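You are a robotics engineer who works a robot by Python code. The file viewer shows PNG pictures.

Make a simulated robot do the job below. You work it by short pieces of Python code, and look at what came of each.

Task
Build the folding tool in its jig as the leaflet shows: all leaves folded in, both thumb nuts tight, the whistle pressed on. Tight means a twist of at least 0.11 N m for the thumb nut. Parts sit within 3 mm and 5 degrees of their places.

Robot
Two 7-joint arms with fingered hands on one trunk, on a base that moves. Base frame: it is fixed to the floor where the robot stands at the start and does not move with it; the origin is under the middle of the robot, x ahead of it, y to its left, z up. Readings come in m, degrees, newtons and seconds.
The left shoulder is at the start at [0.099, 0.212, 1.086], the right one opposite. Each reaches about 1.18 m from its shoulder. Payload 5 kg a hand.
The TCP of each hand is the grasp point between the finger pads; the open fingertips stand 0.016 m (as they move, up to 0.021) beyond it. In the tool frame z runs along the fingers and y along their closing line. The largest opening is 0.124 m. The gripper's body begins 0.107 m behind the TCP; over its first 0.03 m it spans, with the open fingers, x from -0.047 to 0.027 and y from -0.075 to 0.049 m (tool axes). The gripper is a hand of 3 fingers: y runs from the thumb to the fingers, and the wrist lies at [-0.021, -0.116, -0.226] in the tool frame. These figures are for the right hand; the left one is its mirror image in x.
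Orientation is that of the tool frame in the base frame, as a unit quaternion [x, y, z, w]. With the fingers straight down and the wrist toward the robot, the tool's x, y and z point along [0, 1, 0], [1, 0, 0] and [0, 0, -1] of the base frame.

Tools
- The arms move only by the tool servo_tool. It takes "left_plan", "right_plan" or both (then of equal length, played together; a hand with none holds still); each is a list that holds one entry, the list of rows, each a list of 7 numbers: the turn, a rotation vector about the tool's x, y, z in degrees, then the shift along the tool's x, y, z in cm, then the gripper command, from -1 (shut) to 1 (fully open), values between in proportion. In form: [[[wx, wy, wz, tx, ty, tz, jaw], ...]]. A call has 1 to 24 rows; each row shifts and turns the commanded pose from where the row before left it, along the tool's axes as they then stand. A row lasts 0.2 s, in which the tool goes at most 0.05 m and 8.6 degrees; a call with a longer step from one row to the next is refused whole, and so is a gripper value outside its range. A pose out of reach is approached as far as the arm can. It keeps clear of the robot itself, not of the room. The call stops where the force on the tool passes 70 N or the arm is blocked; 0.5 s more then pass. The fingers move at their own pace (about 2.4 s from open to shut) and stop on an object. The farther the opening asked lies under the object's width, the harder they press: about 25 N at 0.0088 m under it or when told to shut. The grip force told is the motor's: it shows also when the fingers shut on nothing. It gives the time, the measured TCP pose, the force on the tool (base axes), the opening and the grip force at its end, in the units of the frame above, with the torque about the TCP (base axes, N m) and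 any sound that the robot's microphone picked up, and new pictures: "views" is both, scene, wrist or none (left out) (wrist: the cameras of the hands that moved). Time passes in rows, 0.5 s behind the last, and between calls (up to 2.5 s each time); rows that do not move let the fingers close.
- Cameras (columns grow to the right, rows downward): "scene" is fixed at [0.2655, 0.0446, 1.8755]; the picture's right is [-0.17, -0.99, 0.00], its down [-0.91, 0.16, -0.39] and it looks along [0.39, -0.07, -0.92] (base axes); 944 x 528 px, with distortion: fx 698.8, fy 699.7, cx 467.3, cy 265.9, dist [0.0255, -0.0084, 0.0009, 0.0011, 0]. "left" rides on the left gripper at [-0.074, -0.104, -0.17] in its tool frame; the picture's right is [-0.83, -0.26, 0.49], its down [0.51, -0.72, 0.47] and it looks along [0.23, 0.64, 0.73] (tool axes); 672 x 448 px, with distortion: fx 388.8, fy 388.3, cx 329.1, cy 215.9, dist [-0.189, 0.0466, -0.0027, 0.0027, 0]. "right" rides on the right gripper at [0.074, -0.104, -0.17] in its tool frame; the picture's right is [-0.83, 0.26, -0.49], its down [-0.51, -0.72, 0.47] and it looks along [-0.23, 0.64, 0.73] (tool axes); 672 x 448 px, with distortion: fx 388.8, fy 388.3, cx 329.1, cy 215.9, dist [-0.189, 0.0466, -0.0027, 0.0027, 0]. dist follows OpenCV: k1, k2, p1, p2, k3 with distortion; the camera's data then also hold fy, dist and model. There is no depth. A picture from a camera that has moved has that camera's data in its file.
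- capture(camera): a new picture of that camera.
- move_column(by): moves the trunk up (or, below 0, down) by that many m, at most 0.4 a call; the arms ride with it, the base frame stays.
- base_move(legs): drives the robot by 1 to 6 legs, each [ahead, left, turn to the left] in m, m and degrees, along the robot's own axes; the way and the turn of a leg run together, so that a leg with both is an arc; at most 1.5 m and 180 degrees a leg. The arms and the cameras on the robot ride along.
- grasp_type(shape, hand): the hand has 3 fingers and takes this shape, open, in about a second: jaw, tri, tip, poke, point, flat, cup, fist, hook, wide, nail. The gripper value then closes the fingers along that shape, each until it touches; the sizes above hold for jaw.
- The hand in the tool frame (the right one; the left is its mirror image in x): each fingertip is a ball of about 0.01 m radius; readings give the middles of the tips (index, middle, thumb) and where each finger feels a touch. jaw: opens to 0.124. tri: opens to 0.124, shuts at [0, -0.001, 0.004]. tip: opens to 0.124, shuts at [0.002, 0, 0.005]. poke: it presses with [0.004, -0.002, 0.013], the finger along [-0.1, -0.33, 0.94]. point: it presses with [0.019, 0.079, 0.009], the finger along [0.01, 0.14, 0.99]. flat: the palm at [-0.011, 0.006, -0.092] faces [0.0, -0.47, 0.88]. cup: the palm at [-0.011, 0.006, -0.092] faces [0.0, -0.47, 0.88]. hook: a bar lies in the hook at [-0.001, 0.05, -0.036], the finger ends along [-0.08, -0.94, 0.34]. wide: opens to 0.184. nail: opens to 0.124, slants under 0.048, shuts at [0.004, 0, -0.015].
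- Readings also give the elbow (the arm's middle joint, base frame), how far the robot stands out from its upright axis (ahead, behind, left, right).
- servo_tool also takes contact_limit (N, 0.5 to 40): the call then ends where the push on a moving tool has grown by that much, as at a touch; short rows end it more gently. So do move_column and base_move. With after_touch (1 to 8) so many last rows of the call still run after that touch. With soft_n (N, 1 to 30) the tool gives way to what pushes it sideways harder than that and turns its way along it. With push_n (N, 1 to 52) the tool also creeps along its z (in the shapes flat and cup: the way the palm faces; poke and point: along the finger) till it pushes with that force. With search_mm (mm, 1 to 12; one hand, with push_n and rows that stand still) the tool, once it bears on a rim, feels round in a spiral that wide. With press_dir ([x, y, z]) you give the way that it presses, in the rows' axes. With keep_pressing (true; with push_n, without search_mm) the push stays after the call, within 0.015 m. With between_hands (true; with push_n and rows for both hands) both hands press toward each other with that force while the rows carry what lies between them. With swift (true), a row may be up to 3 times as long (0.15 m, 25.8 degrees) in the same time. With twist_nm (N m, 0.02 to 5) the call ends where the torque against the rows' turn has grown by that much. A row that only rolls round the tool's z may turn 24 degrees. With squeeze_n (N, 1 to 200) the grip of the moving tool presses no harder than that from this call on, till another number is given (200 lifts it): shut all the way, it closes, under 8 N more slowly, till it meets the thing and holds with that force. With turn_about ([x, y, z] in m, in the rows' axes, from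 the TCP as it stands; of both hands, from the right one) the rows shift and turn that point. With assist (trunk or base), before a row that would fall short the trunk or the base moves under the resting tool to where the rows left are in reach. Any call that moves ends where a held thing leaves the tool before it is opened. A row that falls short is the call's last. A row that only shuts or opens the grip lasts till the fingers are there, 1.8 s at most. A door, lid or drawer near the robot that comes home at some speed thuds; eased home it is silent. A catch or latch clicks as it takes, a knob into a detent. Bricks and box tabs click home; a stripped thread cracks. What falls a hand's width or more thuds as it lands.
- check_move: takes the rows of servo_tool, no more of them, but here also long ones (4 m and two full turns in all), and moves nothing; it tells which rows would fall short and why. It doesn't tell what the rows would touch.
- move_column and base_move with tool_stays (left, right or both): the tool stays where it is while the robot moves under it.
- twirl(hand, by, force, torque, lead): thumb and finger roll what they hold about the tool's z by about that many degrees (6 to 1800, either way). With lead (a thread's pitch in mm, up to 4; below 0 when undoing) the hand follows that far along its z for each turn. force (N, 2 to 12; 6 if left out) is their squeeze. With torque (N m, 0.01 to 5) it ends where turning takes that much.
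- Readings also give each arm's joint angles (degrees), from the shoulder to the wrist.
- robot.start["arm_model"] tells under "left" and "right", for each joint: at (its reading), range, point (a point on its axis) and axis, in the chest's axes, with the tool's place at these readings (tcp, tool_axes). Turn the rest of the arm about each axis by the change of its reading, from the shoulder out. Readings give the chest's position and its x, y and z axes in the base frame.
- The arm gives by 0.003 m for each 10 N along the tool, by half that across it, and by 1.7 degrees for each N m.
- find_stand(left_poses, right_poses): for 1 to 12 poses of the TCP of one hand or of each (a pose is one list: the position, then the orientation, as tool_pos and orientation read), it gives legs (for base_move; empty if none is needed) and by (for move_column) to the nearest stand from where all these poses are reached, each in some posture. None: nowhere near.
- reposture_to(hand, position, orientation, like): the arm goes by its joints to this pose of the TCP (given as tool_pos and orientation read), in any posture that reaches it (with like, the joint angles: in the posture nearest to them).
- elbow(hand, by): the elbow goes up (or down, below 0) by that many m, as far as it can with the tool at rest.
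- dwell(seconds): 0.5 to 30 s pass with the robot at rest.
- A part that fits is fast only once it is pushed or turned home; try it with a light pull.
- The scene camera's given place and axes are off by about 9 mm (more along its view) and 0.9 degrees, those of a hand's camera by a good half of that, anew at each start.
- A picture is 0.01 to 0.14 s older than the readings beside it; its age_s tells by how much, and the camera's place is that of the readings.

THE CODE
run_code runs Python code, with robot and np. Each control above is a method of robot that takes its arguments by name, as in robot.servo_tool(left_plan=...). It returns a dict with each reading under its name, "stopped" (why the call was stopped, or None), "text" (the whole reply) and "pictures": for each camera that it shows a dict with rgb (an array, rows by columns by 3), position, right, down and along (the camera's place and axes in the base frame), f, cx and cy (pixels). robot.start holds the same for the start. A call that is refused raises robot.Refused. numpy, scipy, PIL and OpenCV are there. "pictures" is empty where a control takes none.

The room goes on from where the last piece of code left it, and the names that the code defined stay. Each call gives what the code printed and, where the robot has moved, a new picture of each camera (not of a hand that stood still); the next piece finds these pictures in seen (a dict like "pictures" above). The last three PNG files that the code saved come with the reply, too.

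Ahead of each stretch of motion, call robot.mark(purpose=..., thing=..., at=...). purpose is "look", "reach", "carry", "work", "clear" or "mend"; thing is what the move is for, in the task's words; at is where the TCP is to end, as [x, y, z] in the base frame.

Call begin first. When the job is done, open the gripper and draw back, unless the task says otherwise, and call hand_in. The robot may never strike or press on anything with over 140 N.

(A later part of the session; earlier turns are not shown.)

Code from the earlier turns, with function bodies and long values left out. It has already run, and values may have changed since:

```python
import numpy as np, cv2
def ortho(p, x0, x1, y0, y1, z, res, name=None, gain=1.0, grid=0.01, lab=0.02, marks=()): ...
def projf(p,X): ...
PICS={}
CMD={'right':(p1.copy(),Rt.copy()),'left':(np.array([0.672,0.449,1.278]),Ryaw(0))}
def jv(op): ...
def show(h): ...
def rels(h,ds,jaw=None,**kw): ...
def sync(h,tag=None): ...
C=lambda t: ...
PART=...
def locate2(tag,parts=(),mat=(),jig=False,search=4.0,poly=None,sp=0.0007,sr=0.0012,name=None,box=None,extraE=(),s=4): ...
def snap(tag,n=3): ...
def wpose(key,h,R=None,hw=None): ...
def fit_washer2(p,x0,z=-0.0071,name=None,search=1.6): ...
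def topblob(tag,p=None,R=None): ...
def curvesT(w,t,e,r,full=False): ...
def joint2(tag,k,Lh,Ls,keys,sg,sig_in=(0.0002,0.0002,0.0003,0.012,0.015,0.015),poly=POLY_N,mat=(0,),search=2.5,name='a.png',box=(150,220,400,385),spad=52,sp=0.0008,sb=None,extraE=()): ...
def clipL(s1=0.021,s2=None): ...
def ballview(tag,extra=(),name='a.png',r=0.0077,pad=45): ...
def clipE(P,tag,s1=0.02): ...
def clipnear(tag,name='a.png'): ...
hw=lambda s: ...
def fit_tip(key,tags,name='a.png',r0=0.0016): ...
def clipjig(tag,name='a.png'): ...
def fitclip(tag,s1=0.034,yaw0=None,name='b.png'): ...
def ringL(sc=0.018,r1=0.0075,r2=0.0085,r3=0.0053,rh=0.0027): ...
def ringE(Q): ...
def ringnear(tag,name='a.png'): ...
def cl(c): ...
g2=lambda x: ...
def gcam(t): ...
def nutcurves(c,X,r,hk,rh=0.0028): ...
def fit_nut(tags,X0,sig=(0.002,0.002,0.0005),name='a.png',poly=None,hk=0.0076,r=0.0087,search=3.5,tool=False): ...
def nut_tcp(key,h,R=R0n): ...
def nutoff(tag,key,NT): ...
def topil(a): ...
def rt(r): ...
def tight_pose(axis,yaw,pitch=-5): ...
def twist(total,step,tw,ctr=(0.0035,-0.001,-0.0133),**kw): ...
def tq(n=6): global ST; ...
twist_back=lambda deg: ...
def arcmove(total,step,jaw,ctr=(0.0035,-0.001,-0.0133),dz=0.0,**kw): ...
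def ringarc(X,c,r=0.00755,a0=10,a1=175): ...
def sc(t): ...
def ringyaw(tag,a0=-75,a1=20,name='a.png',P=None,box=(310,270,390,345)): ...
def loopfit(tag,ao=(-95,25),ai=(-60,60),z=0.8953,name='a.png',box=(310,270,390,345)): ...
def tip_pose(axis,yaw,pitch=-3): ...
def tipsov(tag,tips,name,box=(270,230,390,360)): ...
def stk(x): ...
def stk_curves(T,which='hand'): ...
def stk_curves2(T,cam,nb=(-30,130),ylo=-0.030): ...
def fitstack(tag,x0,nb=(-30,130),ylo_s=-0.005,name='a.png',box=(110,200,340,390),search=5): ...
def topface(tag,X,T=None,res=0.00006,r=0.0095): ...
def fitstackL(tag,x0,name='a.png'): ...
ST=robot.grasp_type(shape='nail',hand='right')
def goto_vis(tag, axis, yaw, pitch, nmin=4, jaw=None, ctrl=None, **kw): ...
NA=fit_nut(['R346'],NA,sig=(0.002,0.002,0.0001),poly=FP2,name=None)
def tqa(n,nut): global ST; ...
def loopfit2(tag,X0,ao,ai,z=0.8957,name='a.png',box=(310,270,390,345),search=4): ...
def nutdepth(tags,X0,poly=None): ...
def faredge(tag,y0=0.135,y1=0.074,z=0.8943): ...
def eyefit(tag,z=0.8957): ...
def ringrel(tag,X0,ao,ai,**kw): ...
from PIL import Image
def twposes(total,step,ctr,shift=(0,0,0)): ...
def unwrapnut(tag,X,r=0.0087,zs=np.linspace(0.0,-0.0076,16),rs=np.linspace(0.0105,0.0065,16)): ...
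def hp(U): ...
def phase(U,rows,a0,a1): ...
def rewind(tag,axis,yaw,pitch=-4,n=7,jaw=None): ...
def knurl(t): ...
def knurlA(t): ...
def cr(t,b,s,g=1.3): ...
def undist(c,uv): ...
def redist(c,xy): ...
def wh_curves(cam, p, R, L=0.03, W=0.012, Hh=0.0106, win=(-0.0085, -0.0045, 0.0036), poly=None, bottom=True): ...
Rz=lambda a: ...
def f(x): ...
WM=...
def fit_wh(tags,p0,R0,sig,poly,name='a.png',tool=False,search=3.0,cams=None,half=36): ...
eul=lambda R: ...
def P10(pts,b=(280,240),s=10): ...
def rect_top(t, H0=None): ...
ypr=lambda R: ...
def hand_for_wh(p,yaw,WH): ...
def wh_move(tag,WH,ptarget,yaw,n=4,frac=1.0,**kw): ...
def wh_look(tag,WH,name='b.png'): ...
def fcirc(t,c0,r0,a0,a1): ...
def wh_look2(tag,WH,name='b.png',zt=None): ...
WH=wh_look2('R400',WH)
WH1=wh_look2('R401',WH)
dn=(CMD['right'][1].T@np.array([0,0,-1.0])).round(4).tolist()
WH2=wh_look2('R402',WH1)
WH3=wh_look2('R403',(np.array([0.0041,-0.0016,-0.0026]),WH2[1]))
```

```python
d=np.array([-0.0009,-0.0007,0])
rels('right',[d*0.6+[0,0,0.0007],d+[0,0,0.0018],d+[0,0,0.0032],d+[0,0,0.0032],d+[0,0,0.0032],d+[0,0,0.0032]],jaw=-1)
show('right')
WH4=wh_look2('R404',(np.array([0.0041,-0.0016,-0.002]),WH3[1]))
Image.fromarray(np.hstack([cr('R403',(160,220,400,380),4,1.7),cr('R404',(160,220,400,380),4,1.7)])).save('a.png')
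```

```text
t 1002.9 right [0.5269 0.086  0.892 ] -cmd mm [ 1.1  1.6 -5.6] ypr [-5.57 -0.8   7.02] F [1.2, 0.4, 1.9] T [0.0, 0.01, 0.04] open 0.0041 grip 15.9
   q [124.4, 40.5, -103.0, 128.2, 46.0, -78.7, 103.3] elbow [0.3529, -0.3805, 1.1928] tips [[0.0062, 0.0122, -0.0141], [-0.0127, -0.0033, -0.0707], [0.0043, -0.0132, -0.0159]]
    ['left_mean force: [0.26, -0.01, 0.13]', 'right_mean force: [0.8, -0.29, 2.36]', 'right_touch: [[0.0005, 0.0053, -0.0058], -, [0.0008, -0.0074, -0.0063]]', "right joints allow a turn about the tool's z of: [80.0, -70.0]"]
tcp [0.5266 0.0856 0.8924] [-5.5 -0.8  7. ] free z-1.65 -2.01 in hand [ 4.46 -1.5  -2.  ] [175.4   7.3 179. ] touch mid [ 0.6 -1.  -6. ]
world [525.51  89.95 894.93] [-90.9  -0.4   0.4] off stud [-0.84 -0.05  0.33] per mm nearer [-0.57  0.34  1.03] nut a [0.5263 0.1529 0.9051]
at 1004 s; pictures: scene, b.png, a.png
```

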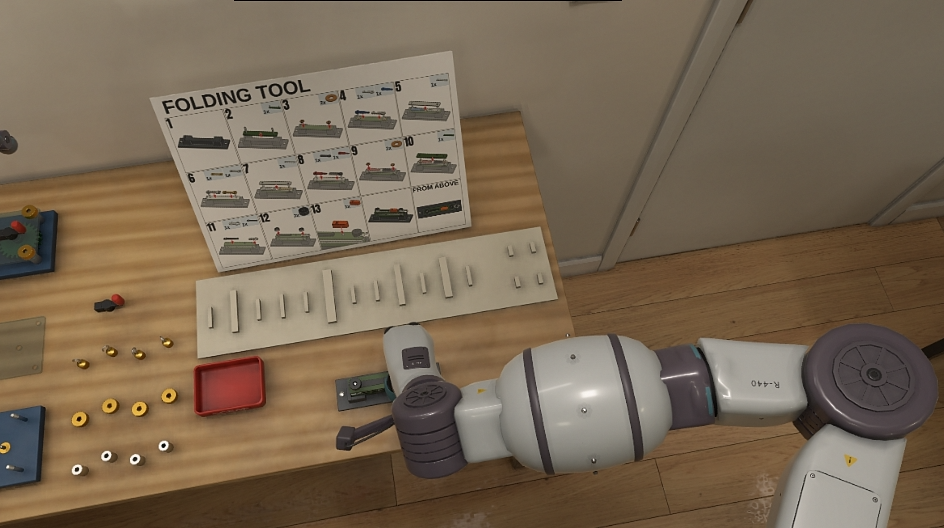

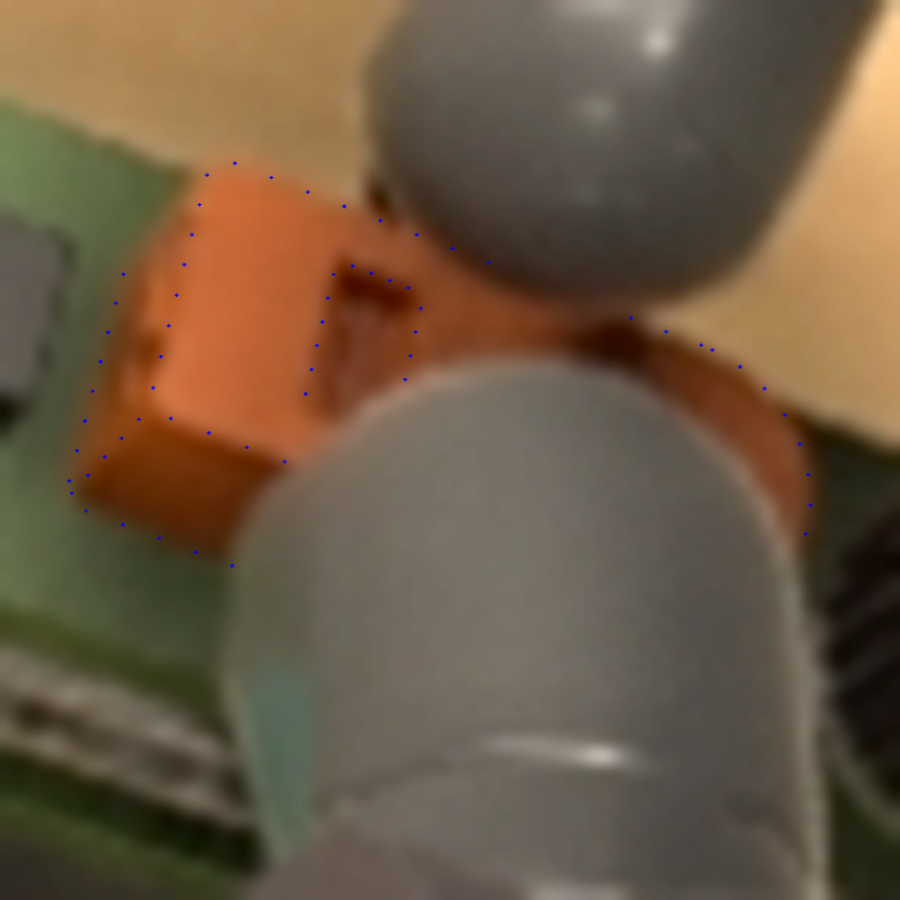

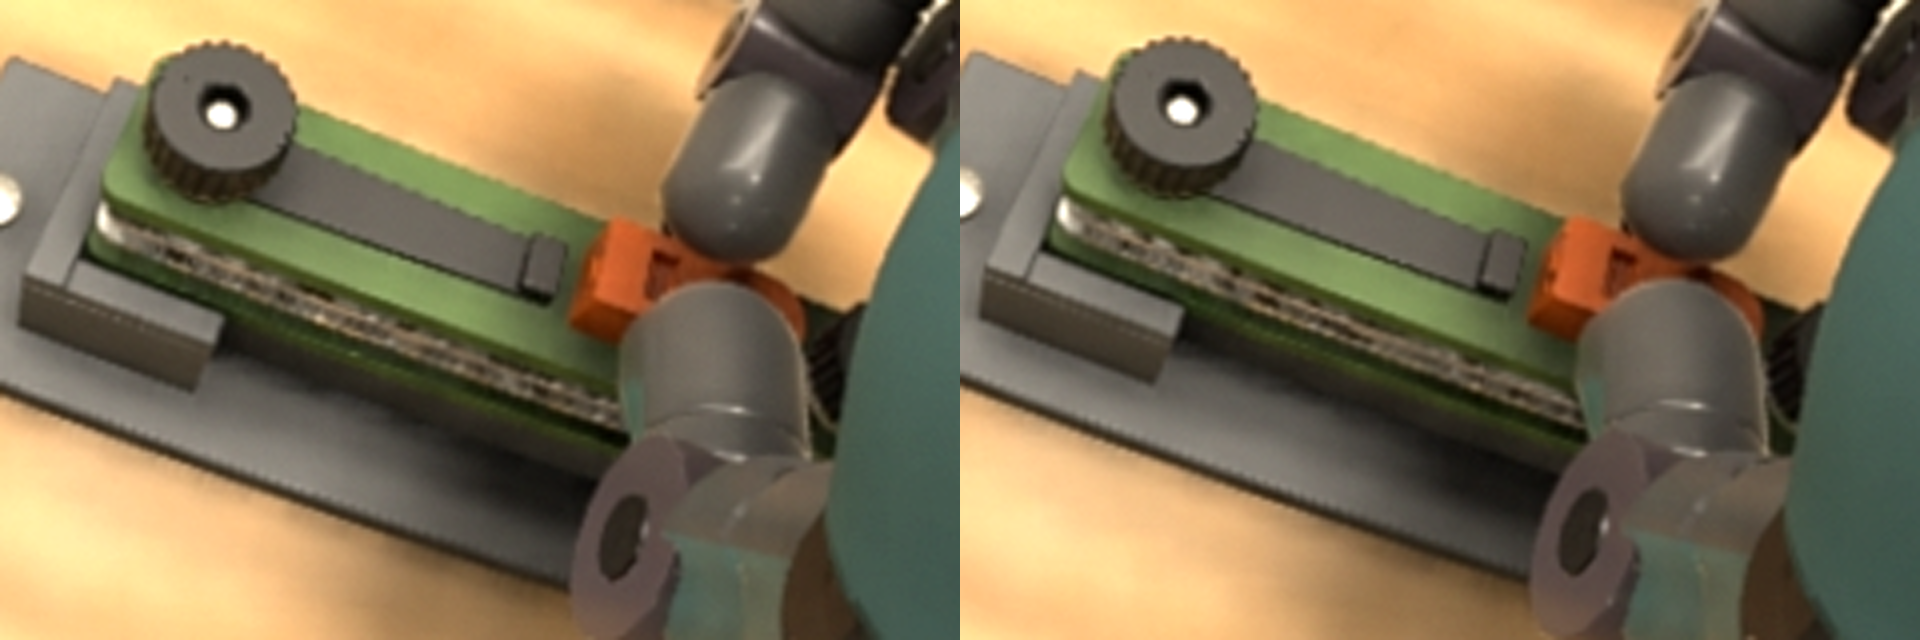

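```python
d=np.array([0.0003,0,0])
rels('right',[d+[0,0,0.0012],d+[0,0,0.0024],d+[0,0,0.0034],d+[0,0,0.0034],d+[0,0,0.0034]],jaw=-1)
show('right')
WH5=wh_look2('R405',(np.array([0.0041,-0.0016,-0.002]),WH4[1]))
print(faredge('R404',y0=0.14,y1=0.112),faredge('R405',y0=0.14,y1=0.112))
Image.fromarray(np.hstack([cr('R404',(160,220,400,380),4,1.7),cr('R405',(160,220,400,380),4,1.7)])).save('a.png')
```

```text
t 1006.7 right [0.5269 0.0855 0.8947] -cmd mm [ 0.8  1.1 -6.3] ypr [-5.57 -0.8   6.86] F [-0.8, 0.0, -2.9] T [-0.03, 0.01, 0.07] open 0.0032 grip 15.6
   q [124.5, 40.5, -102.8, 128.2, 46.3, -78.8, 103.0] elbow [0.3522, -0.3835, 1.193] tips [[0.0062, 0.0122, -0.0141], [-0.0127, -0.0033, -0.0707], [0.0043, -0.0132, -0.0159]]
    ['left_mean force: [0.04, 0.26, -0.21]', 'right_mean force: [-1.11, 0.02, -1.94]', 'right_touch: [[0.001, 0.0057, -0.0058], -, [0.0016, -0.0071, -0.0061]]', "right joints allow a turn about the tool's z of: [80.0, -70.0]"]
tcp [0.527  0.0856 0.8949] [-5.5 -0.8  6.8] free z-1.65 -1.41 in hand [ 4.46 -1.81 -2.  ] [175.3   8.7 179.5] touch mid [ 1.3 -0.7 -6. ]
world [525.57  89.94 897.36] [-90.9  -2.    0.9] off stud [-0.78 -0.06  2.76] per mm nearer [-0.57  0.35  1.03] nut a [0.5263 0.1531 0.9052]
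(np.float64(0.5363977828014984), np.float64(0.01100293555884533)) (np.float64(0.5384788493260265), np.float64(-0.009472035731028883))
at 1007 s; pictures: scene, b.png, a.png
```

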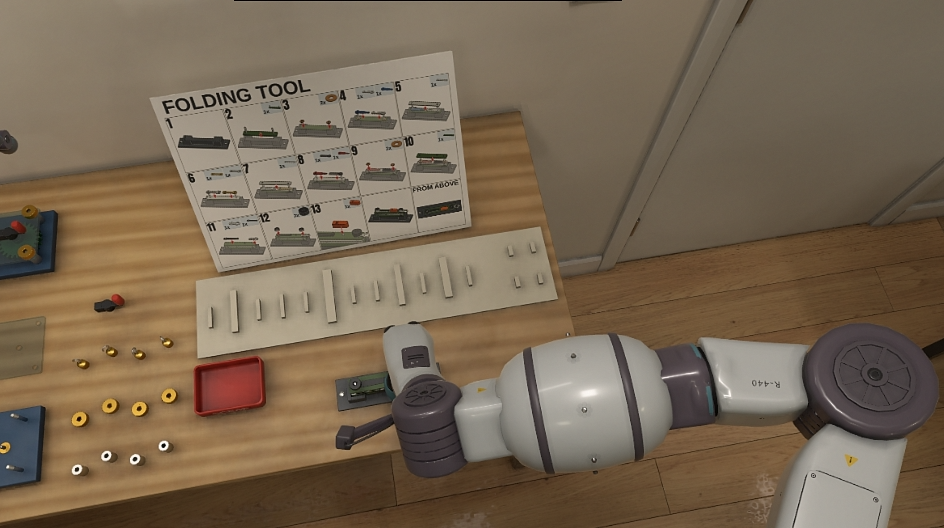

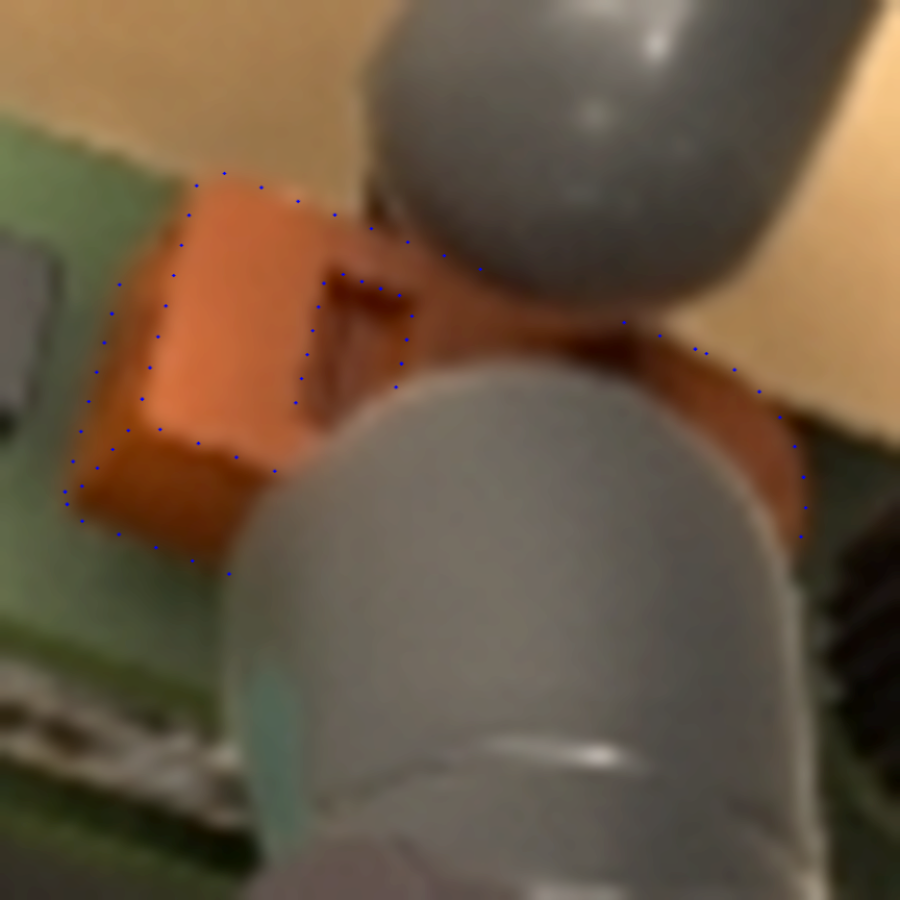

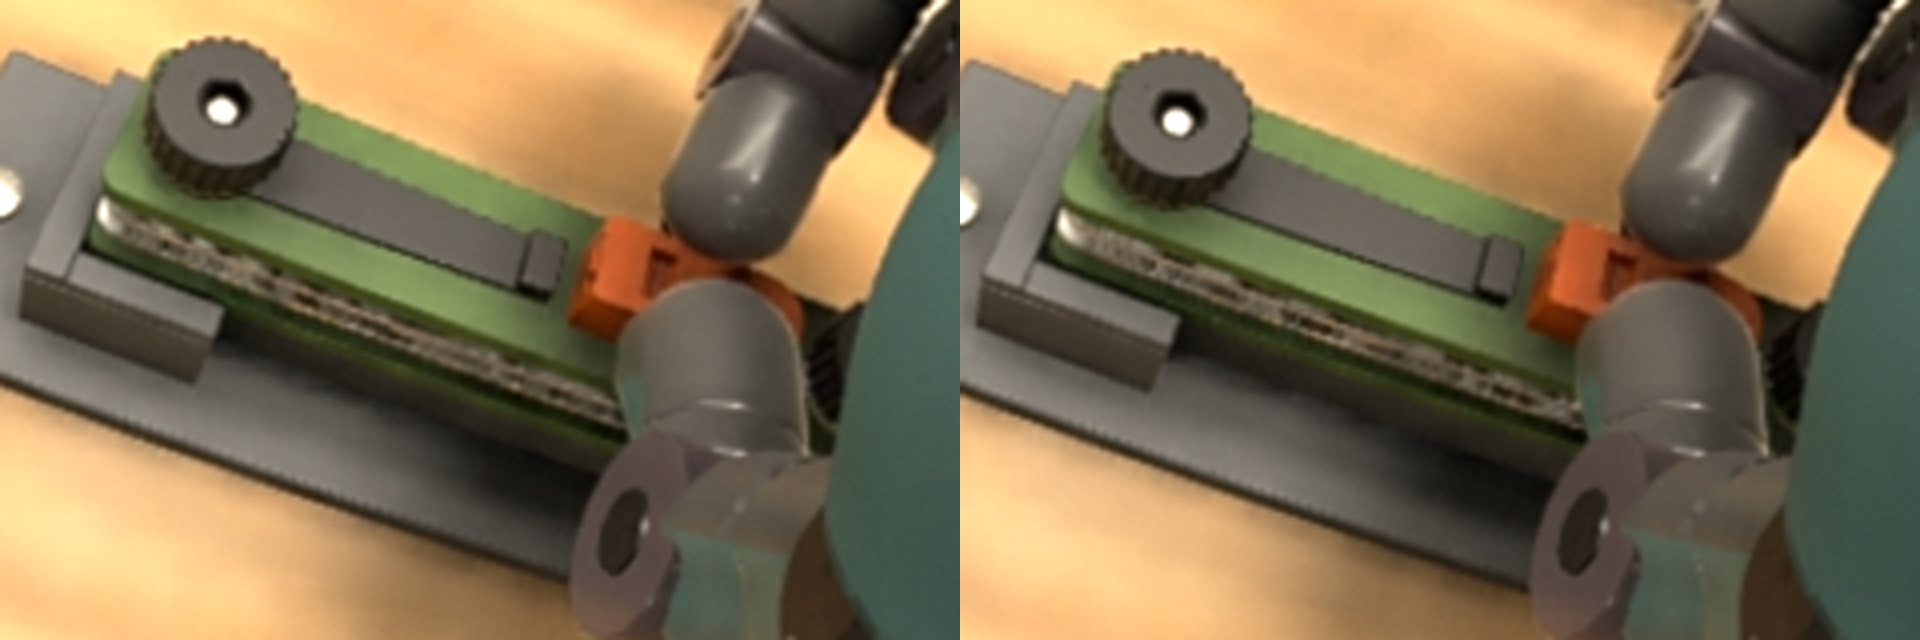

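```python
robot.mark(purpose='work',thing='whistle',at=[0.527,0.0856,0.8922])
rels('right',[(0,0,-0.0012),(0,0,-0.0024),(0,0,-0.0034),(0,0,-0.004),(0,0,-0.004),(0,0,-0.004)],jaw=-1)
show('right')
WH6=wh_look2('R406',(np.array([0.0041,-0.0016,-0.0016]),WH5[1]))
print(faredge('R406',y0=0.14,y1=0.112))
Image.fromarray(np.hstack([cr('R404',(160,220,400,380),4,1.7),cr('R406',(160,220,400,380),4,1.7)])).save('a.png')
```

```text
t 1008.3 right [0.5277 0.0859 0.8929] -cmd mm [ 1.6  1.5 -4.1] ypr [-5.57 -0.8   6.86] F [0.1, -0.1, 2.3] T [0.04, 0.04, 0.1] open 0.0041 grip 16.1
   q [124.3, 40.5, -102.8, 128.1, 46.0, -78.7, 103.0] elbow [0.354, -0.3859, 1.1883] tips [[0.0056, 0.0124, -0.0137], [-0.0127, -0.0033, -0.0707], [0.0043, -0.0132, -0.0159]]
    ['left_mean force: [-0.03, 0.28, -0.1]', 'right_mean force: [-1.23, 0.34, 1.68]', 'right_touch: [[0.0001, 0.0048, -0.0053], -, [0.0001, -0.0071, -0.0062]]', "right joints allow a turn about the tool's z of: [80.0, -70.0]"]
tcp [0.5278 0.0858 0.8927] [-5.5 -0.8  6.8] free z-1.65 -1.73 in hand [ 4.04 -1.83 -1.6 ] [175.5   7.2 178.7] touch mid [ 0.1 -1.2 -5.8]
world [526.32  89.77 894.71] [-91.   -0.5   0. ] off stud [-0.03 -0.23  0.11] per mm nearer [-0.57  0.35  1.03] nut a [0.5267 0.153  0.905 ]
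(np.float64(0.5371489460090211), np.float64(0.0051041409934111754))
at 1009 s; pictures: scene, b.png, a.png
```

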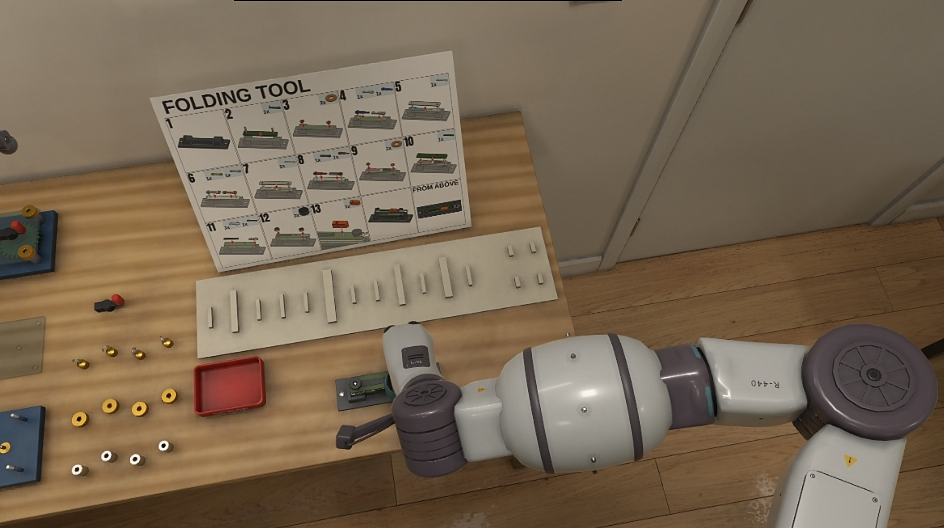

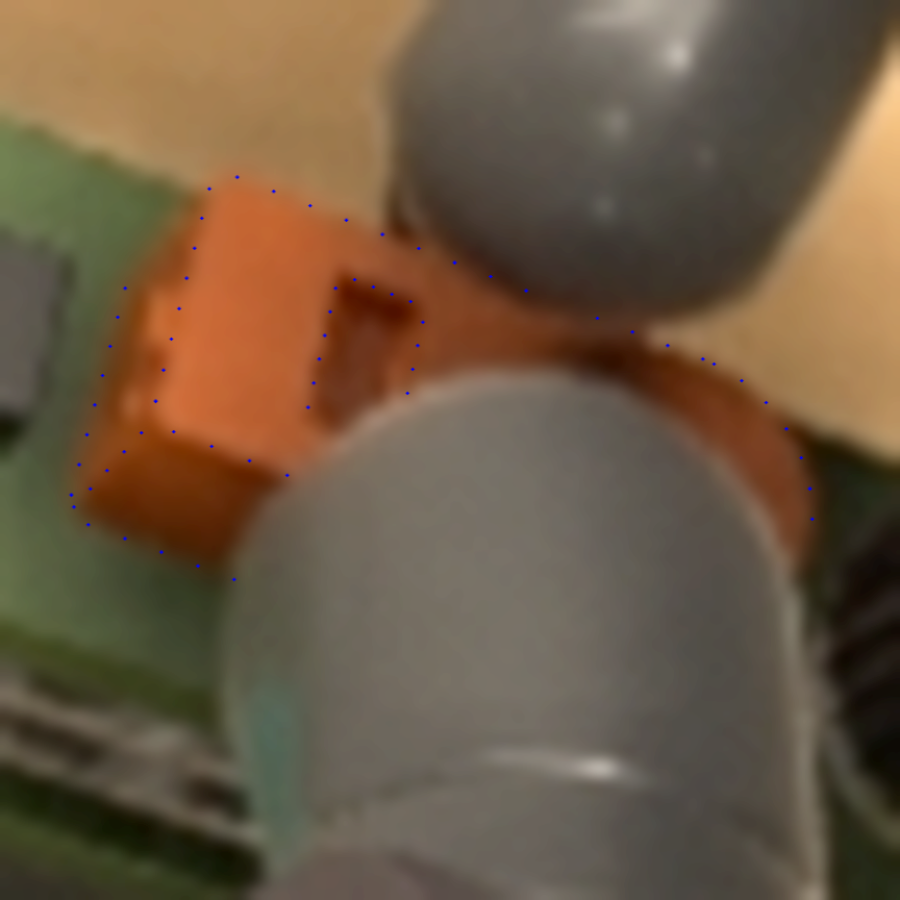

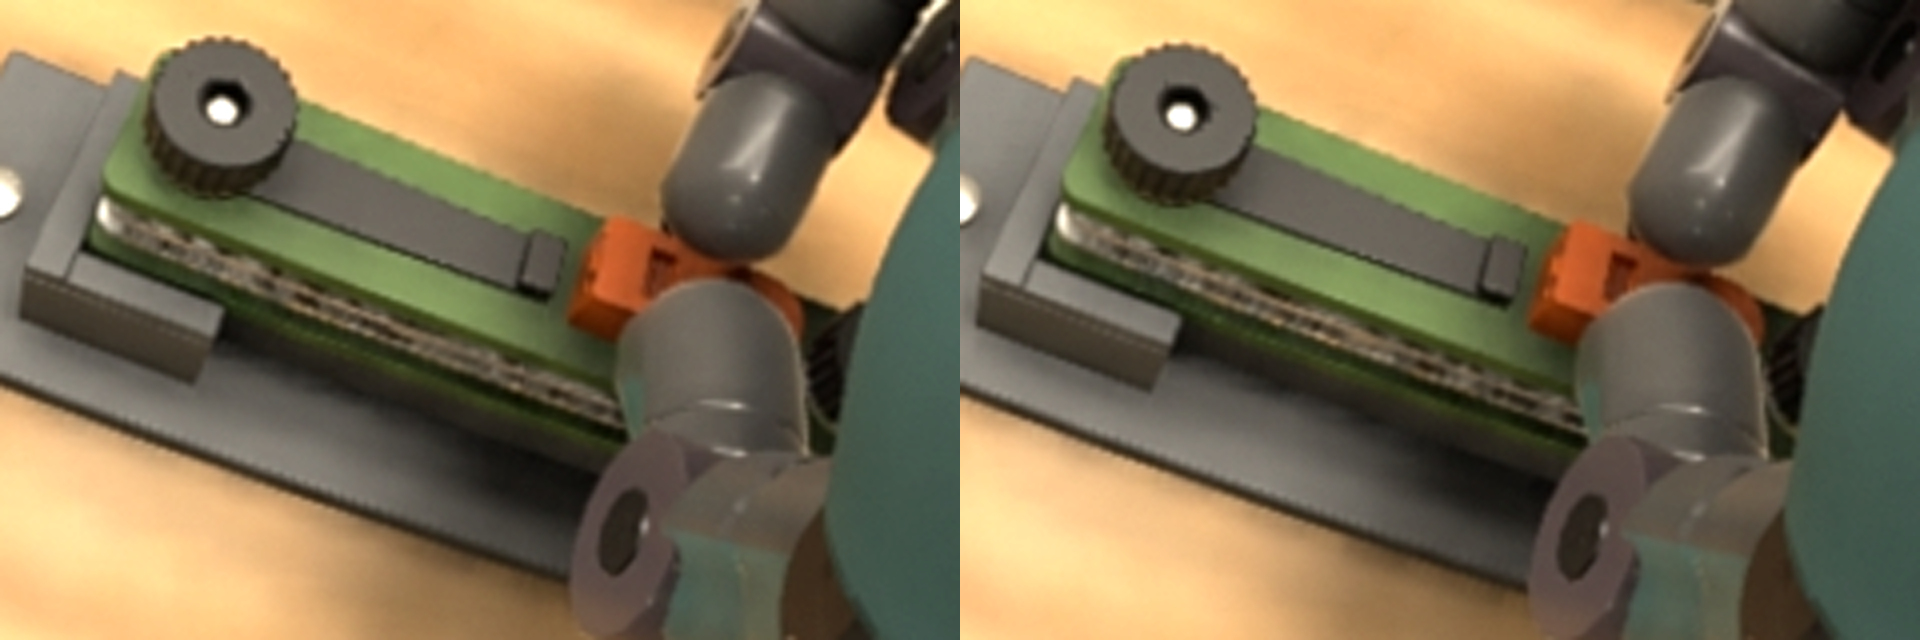

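```python
robot.mark(purpose='clear',thing='whistle',at=[0.525,0.06,0.95])
rels('right',[(0,0,0.0005),(0,0,0.001),(0,0,0.0012),(0,0,0.0014)],jaw=jv(0.021))
show('right')
snap('R407')
tp,tR,_=locate2('R407',mat=(0,),jig=True,poly=WM+[[(300,265),(370,265),(370,312),(300,312)]])
print(fit_nut(['R407'],NA,name=None))
Image.fromarray(cr('R407',(160,220,400,380),7,1.7)).save('a.png')
```

```text
t 1010.8 right [0.5266 0.0865 0.8918] -cmd mm [ 0.5  2.1 -6.6] ypr [-5.58 -0.97  6.87] F [0.7, 0.1, 0.0] T [0.0, 0.0, 0.01] open 0.0209 grip 0.0
   q [124.2, 40.5, -102.8, 128.2, 45.8, -78.8, 103.2] elbow [0.354, -0.3859, 1.1883] tips [[0.0045, 0.0211, -0.0133], [-0.0129, -0.0042, -0.0562], [0.0025, -0.0227, -0.0163]]
    ["right joints allow a turn about the tool's z of: [80.0, -70.0]"]
edge rms px 0.12 med 0.09 n 159 used 159
R407 tcp [0.527  0.0857 0.8918] d [ 0.43 -0.78 -0.02  0.01  0.03 -0.01]
edge rms px 0.26 med 0.19 n 60 used 53
[0.5266 0.1529 0.905 ]
at 1011 s; pictures: scene, right, a.png
```

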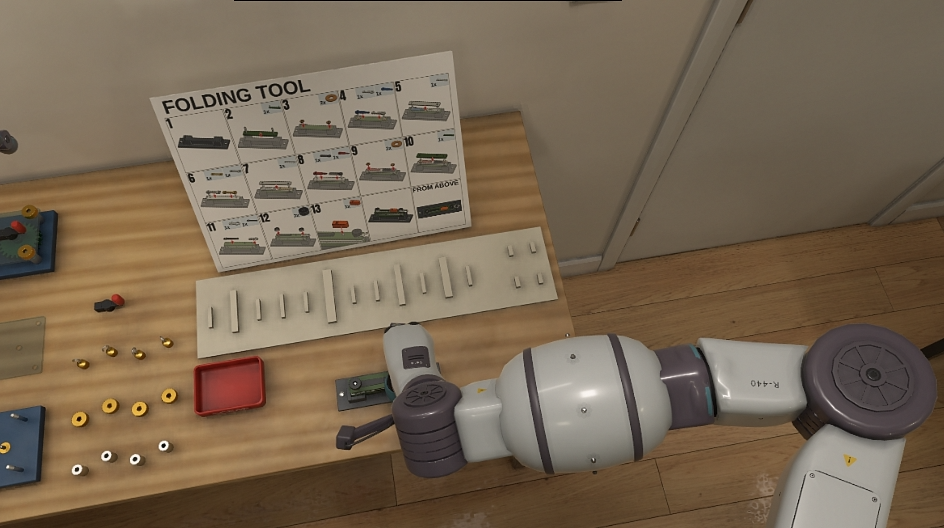

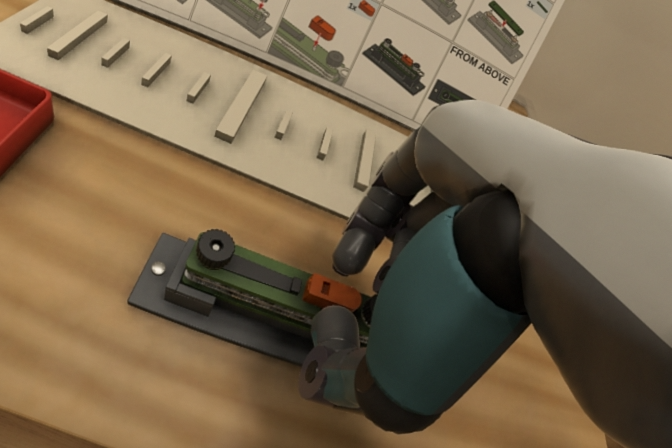

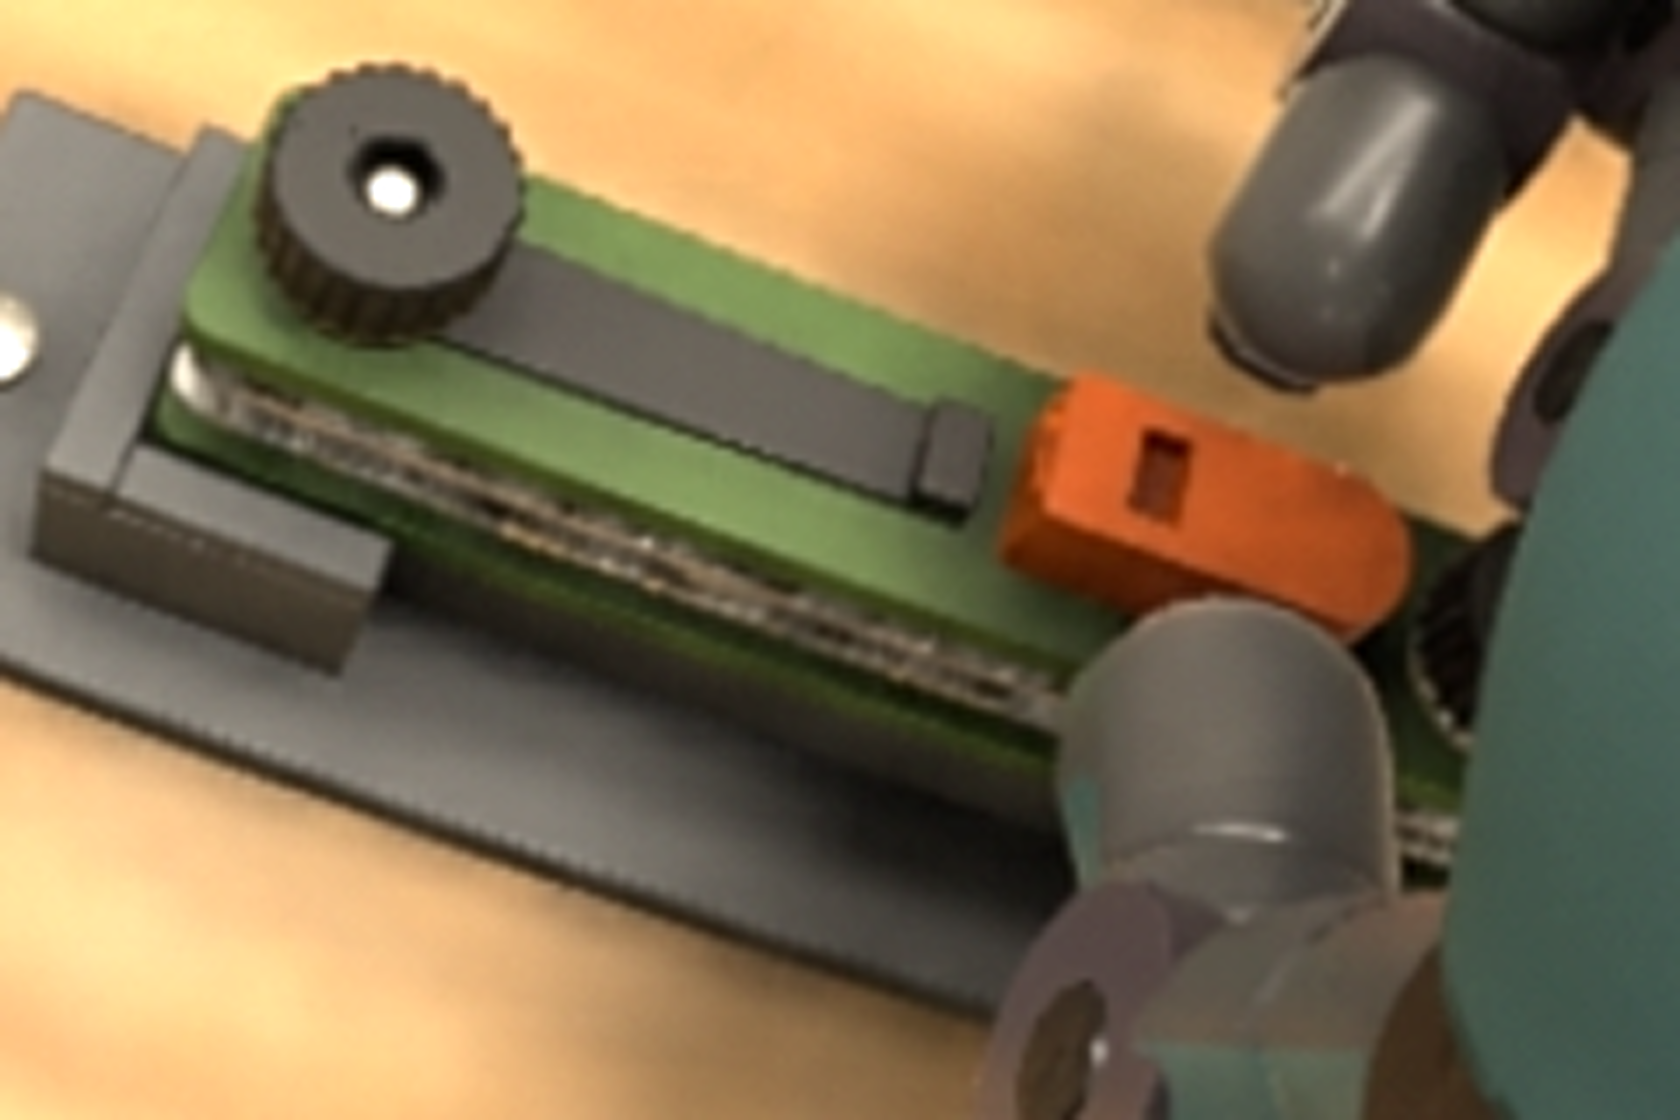

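```python
for k,v in PART.items():
    print(k,{kk:(np.round(vv,4).tolist() if isinstance(vv,np.ndarray) and vv.size<=3 else (round(vv,4) if isinstance(vv,float) else type(vv).__name__)) for kk,vv in v.items()}, eul(v['R']) if 'R' in v else '')
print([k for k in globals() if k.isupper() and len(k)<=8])
S0=np.array([0.5263,0.108,0.884])
L=[]
for t in PICS:
    if t.startswith('S') or PICS[t].get('cam')=='scene': continue
    try: c=C(t)
    except Exception: continue
    d=S0-c['position']
    if d@np.array(c['along'])<=0.05: continue
    u,v=projf(c,S0)[0]
    if not(20<u<650 and 10<v<438): continue
    el=np.degrees(np.arcsin(-d[2]/np.linalg.norm(d)));az=np.degrees(np.arctan2(-d[1],-d[0]))%360
    ec=np.degrees(np.arctan2(-d[2],abs(d[0])))
    if el<42: L.append((t,round(float(np.linalg.norm(d)),2),int(az),int(el),int(ec)))
print(L)
```

```text
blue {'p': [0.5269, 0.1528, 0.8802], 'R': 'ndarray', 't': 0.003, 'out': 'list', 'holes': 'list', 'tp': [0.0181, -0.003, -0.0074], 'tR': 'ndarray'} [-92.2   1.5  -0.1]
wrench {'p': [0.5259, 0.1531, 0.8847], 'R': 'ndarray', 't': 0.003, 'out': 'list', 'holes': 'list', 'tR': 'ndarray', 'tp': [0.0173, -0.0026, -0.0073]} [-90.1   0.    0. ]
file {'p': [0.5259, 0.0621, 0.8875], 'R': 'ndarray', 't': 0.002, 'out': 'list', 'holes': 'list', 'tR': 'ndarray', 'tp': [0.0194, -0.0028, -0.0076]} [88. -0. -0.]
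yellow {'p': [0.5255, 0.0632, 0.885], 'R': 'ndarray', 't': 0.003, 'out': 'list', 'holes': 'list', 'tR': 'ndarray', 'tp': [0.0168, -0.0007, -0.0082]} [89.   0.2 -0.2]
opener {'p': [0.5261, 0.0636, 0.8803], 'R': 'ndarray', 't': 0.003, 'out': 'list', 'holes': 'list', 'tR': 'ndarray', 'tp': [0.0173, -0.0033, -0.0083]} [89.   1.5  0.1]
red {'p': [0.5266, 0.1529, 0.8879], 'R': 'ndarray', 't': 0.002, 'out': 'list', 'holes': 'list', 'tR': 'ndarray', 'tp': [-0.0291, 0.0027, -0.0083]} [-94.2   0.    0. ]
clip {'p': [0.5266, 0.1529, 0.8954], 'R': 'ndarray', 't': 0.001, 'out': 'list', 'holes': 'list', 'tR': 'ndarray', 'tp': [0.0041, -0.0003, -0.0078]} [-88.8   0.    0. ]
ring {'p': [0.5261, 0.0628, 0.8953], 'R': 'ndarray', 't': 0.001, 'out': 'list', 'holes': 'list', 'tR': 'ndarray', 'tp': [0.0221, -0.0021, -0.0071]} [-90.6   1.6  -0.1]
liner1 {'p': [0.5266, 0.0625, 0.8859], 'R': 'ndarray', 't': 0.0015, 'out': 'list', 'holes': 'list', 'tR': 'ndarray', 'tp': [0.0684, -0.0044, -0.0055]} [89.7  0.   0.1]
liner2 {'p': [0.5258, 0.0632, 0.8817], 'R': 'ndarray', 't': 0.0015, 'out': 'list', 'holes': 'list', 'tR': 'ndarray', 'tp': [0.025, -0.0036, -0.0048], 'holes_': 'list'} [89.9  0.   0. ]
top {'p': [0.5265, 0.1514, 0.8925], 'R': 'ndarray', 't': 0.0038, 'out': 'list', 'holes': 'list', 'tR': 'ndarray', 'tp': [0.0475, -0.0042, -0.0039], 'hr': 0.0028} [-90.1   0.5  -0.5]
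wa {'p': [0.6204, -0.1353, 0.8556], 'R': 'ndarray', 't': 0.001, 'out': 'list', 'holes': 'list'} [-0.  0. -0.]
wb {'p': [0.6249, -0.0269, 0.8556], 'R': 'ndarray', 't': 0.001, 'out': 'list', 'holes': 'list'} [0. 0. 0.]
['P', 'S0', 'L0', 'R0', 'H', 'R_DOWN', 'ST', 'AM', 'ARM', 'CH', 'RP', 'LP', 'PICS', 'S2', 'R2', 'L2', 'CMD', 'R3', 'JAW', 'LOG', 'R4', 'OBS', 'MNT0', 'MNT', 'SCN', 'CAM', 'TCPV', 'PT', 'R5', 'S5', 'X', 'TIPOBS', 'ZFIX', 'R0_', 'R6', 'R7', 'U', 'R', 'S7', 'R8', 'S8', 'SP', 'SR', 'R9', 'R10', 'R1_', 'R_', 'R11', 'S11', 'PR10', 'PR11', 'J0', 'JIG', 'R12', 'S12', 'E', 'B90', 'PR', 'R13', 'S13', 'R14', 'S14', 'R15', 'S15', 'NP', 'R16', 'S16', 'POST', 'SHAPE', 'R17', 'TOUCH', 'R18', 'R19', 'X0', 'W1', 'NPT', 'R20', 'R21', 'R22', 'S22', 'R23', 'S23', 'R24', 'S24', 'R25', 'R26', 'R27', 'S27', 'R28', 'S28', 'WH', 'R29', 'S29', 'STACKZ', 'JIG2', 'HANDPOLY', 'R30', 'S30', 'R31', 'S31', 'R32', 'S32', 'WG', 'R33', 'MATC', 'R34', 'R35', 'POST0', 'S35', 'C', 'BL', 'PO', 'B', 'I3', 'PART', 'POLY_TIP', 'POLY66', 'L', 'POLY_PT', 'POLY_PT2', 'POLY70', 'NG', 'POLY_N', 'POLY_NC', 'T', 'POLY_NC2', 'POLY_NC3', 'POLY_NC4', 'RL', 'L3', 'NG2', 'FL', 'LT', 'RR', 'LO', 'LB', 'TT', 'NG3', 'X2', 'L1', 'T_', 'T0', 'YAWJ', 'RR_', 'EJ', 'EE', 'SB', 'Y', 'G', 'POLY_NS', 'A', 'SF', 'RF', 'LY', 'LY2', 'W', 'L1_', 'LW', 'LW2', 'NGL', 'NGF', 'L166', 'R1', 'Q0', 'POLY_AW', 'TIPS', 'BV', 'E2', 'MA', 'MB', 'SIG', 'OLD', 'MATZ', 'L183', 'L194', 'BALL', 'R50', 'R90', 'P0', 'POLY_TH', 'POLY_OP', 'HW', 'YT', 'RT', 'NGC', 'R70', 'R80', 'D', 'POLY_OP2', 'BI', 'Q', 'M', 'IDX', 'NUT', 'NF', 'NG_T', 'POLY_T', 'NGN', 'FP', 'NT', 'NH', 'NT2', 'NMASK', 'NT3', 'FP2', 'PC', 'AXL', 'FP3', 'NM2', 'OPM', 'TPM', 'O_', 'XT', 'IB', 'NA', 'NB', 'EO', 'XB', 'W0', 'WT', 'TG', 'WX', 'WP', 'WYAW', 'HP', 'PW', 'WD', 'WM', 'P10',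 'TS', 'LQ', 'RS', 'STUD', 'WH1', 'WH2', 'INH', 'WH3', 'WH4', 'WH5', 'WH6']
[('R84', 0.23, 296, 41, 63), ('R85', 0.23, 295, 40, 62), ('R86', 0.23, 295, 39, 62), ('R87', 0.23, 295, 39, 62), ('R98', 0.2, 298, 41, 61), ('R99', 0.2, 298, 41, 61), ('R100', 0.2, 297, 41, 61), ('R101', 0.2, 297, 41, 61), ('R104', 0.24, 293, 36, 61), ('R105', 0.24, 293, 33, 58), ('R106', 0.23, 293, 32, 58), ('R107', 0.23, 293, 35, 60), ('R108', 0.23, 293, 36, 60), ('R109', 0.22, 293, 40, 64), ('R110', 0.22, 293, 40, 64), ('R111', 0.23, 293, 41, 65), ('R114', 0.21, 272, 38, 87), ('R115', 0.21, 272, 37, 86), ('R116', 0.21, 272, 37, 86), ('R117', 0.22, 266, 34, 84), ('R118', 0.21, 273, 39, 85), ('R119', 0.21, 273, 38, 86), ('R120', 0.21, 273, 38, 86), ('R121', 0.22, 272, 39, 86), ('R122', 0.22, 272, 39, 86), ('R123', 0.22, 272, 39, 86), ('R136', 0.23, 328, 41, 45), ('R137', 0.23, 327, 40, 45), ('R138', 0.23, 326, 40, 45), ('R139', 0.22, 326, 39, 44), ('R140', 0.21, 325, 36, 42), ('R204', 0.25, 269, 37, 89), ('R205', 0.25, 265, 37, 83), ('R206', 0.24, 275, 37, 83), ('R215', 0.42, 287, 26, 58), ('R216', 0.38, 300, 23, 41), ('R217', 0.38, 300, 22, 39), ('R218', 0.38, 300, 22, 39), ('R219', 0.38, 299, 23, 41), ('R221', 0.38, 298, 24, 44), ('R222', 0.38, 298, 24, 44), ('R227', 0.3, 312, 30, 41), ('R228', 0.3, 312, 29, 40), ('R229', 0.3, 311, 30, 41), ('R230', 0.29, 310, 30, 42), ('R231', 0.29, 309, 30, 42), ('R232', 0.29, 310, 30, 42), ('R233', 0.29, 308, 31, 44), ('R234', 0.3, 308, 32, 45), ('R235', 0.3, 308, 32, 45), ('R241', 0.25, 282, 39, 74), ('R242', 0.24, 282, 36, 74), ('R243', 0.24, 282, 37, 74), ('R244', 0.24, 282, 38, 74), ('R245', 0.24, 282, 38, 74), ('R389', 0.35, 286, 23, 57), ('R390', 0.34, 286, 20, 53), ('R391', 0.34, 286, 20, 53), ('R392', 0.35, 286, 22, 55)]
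at 1011 s; pictures: none, as the robot has not moved
```

```python
tags=[t for t in PICS if t.startswith('R') and t[1:].isdigit() and 205<=int(t[1:])<=292]
ims=[];sel=[]
for t in tags:
    c=C(t);d=np.array([0.5263,0.125,0.888])-c['position']
    if d@np.array(c['along'])<0.05 or np.linalg.norm(d)>0.26: continue
    im=ortho(c,0.510,0.543,0.05,0.168,0.888,0.0004,gain=1.5).copy()
    cv2.putText(im,t,(2,12),cv2.FONT_HERSHEY_SIMPLEX,0.45,(0,255,255),1);ims.append(im);sel.append(t)
while len(ims)%6: ims.append(np.zeros_like(ims[0]))
Image.fromarray(np.vstack([np.hstack(ims[i:i+6]) for i in range(0,len(ims),6)])).save('a.png');print(sel)
for t in ['R327','R328','R333','R334','R335','R351','R352','R353']:
    try: ringrel(t,[0.526,0.045],(-40,35),(-80,30))
    except Exception as e: print(t,'x')
```

```text
['R205', 'R206', 'R223', 'R224', 'R225', 'R226', 'R236', 'R237', 'R238', 'R239', 'R240', 'R241', 'R242', 'R243', 'R244', 'R245', 'R246', 'R247', 'R248', 'R249', 'R250', 'R251', 'R252', 'R253', 'R254', 'R255', 'R256', 'R257', 'R258', 'R259', 'R260', 'R261', 'R262', 'R263', 'R264', 'R265', 'R266', 'R267', 'R268', 'R269', 'R270', 'R271', 'R272', 'R273', 'R274', 'R275', 'R276', 'R277', 'R278', 'R279', 'R280', 'R281', 'R282', 'R283', 'R284', 'R285', 'R286', 'R287', 'R288', 'R289', 'R290', 'R291', 'R292']
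numpy/_core/fromnumeric.py:3860: RuntimeWarning: Mean of empty slice.
  return _methods._mean(a, axis=axis, dtype=dtype,
numpy/_core/_methods.py:144: RuntimeWarning: invalid value encountered in scalar divide
  ret = ret.dtype.type(ret / rcount)
R327 loop offset 9.67 ring vs scale deg 3.2 scale vs world -0.76
R328 loop offset 10.05 ring vs scale deg 2.0 scale vs world -0.8
R333 loop offset 12.11 ring vs scale deg -4.5 scale vs world -0.58
R334 loop offset 12.43 ring vs scale deg -5.5 scale vs world -0.55
R335 loop offset 11.93 ring vs scale deg -3.9 scale vs world -0.56
R351 loop offset 11.32 ring vs scale deg -2.0 scale vs world -0.89
R352 loop offset 11.38 ring vs scale deg -2.2 scale vs world -0.89
R353 loop offset 11.14 ring vs scale deg -1.4 scale vs world -0.91
at 1011 s; pictures: a.png
```

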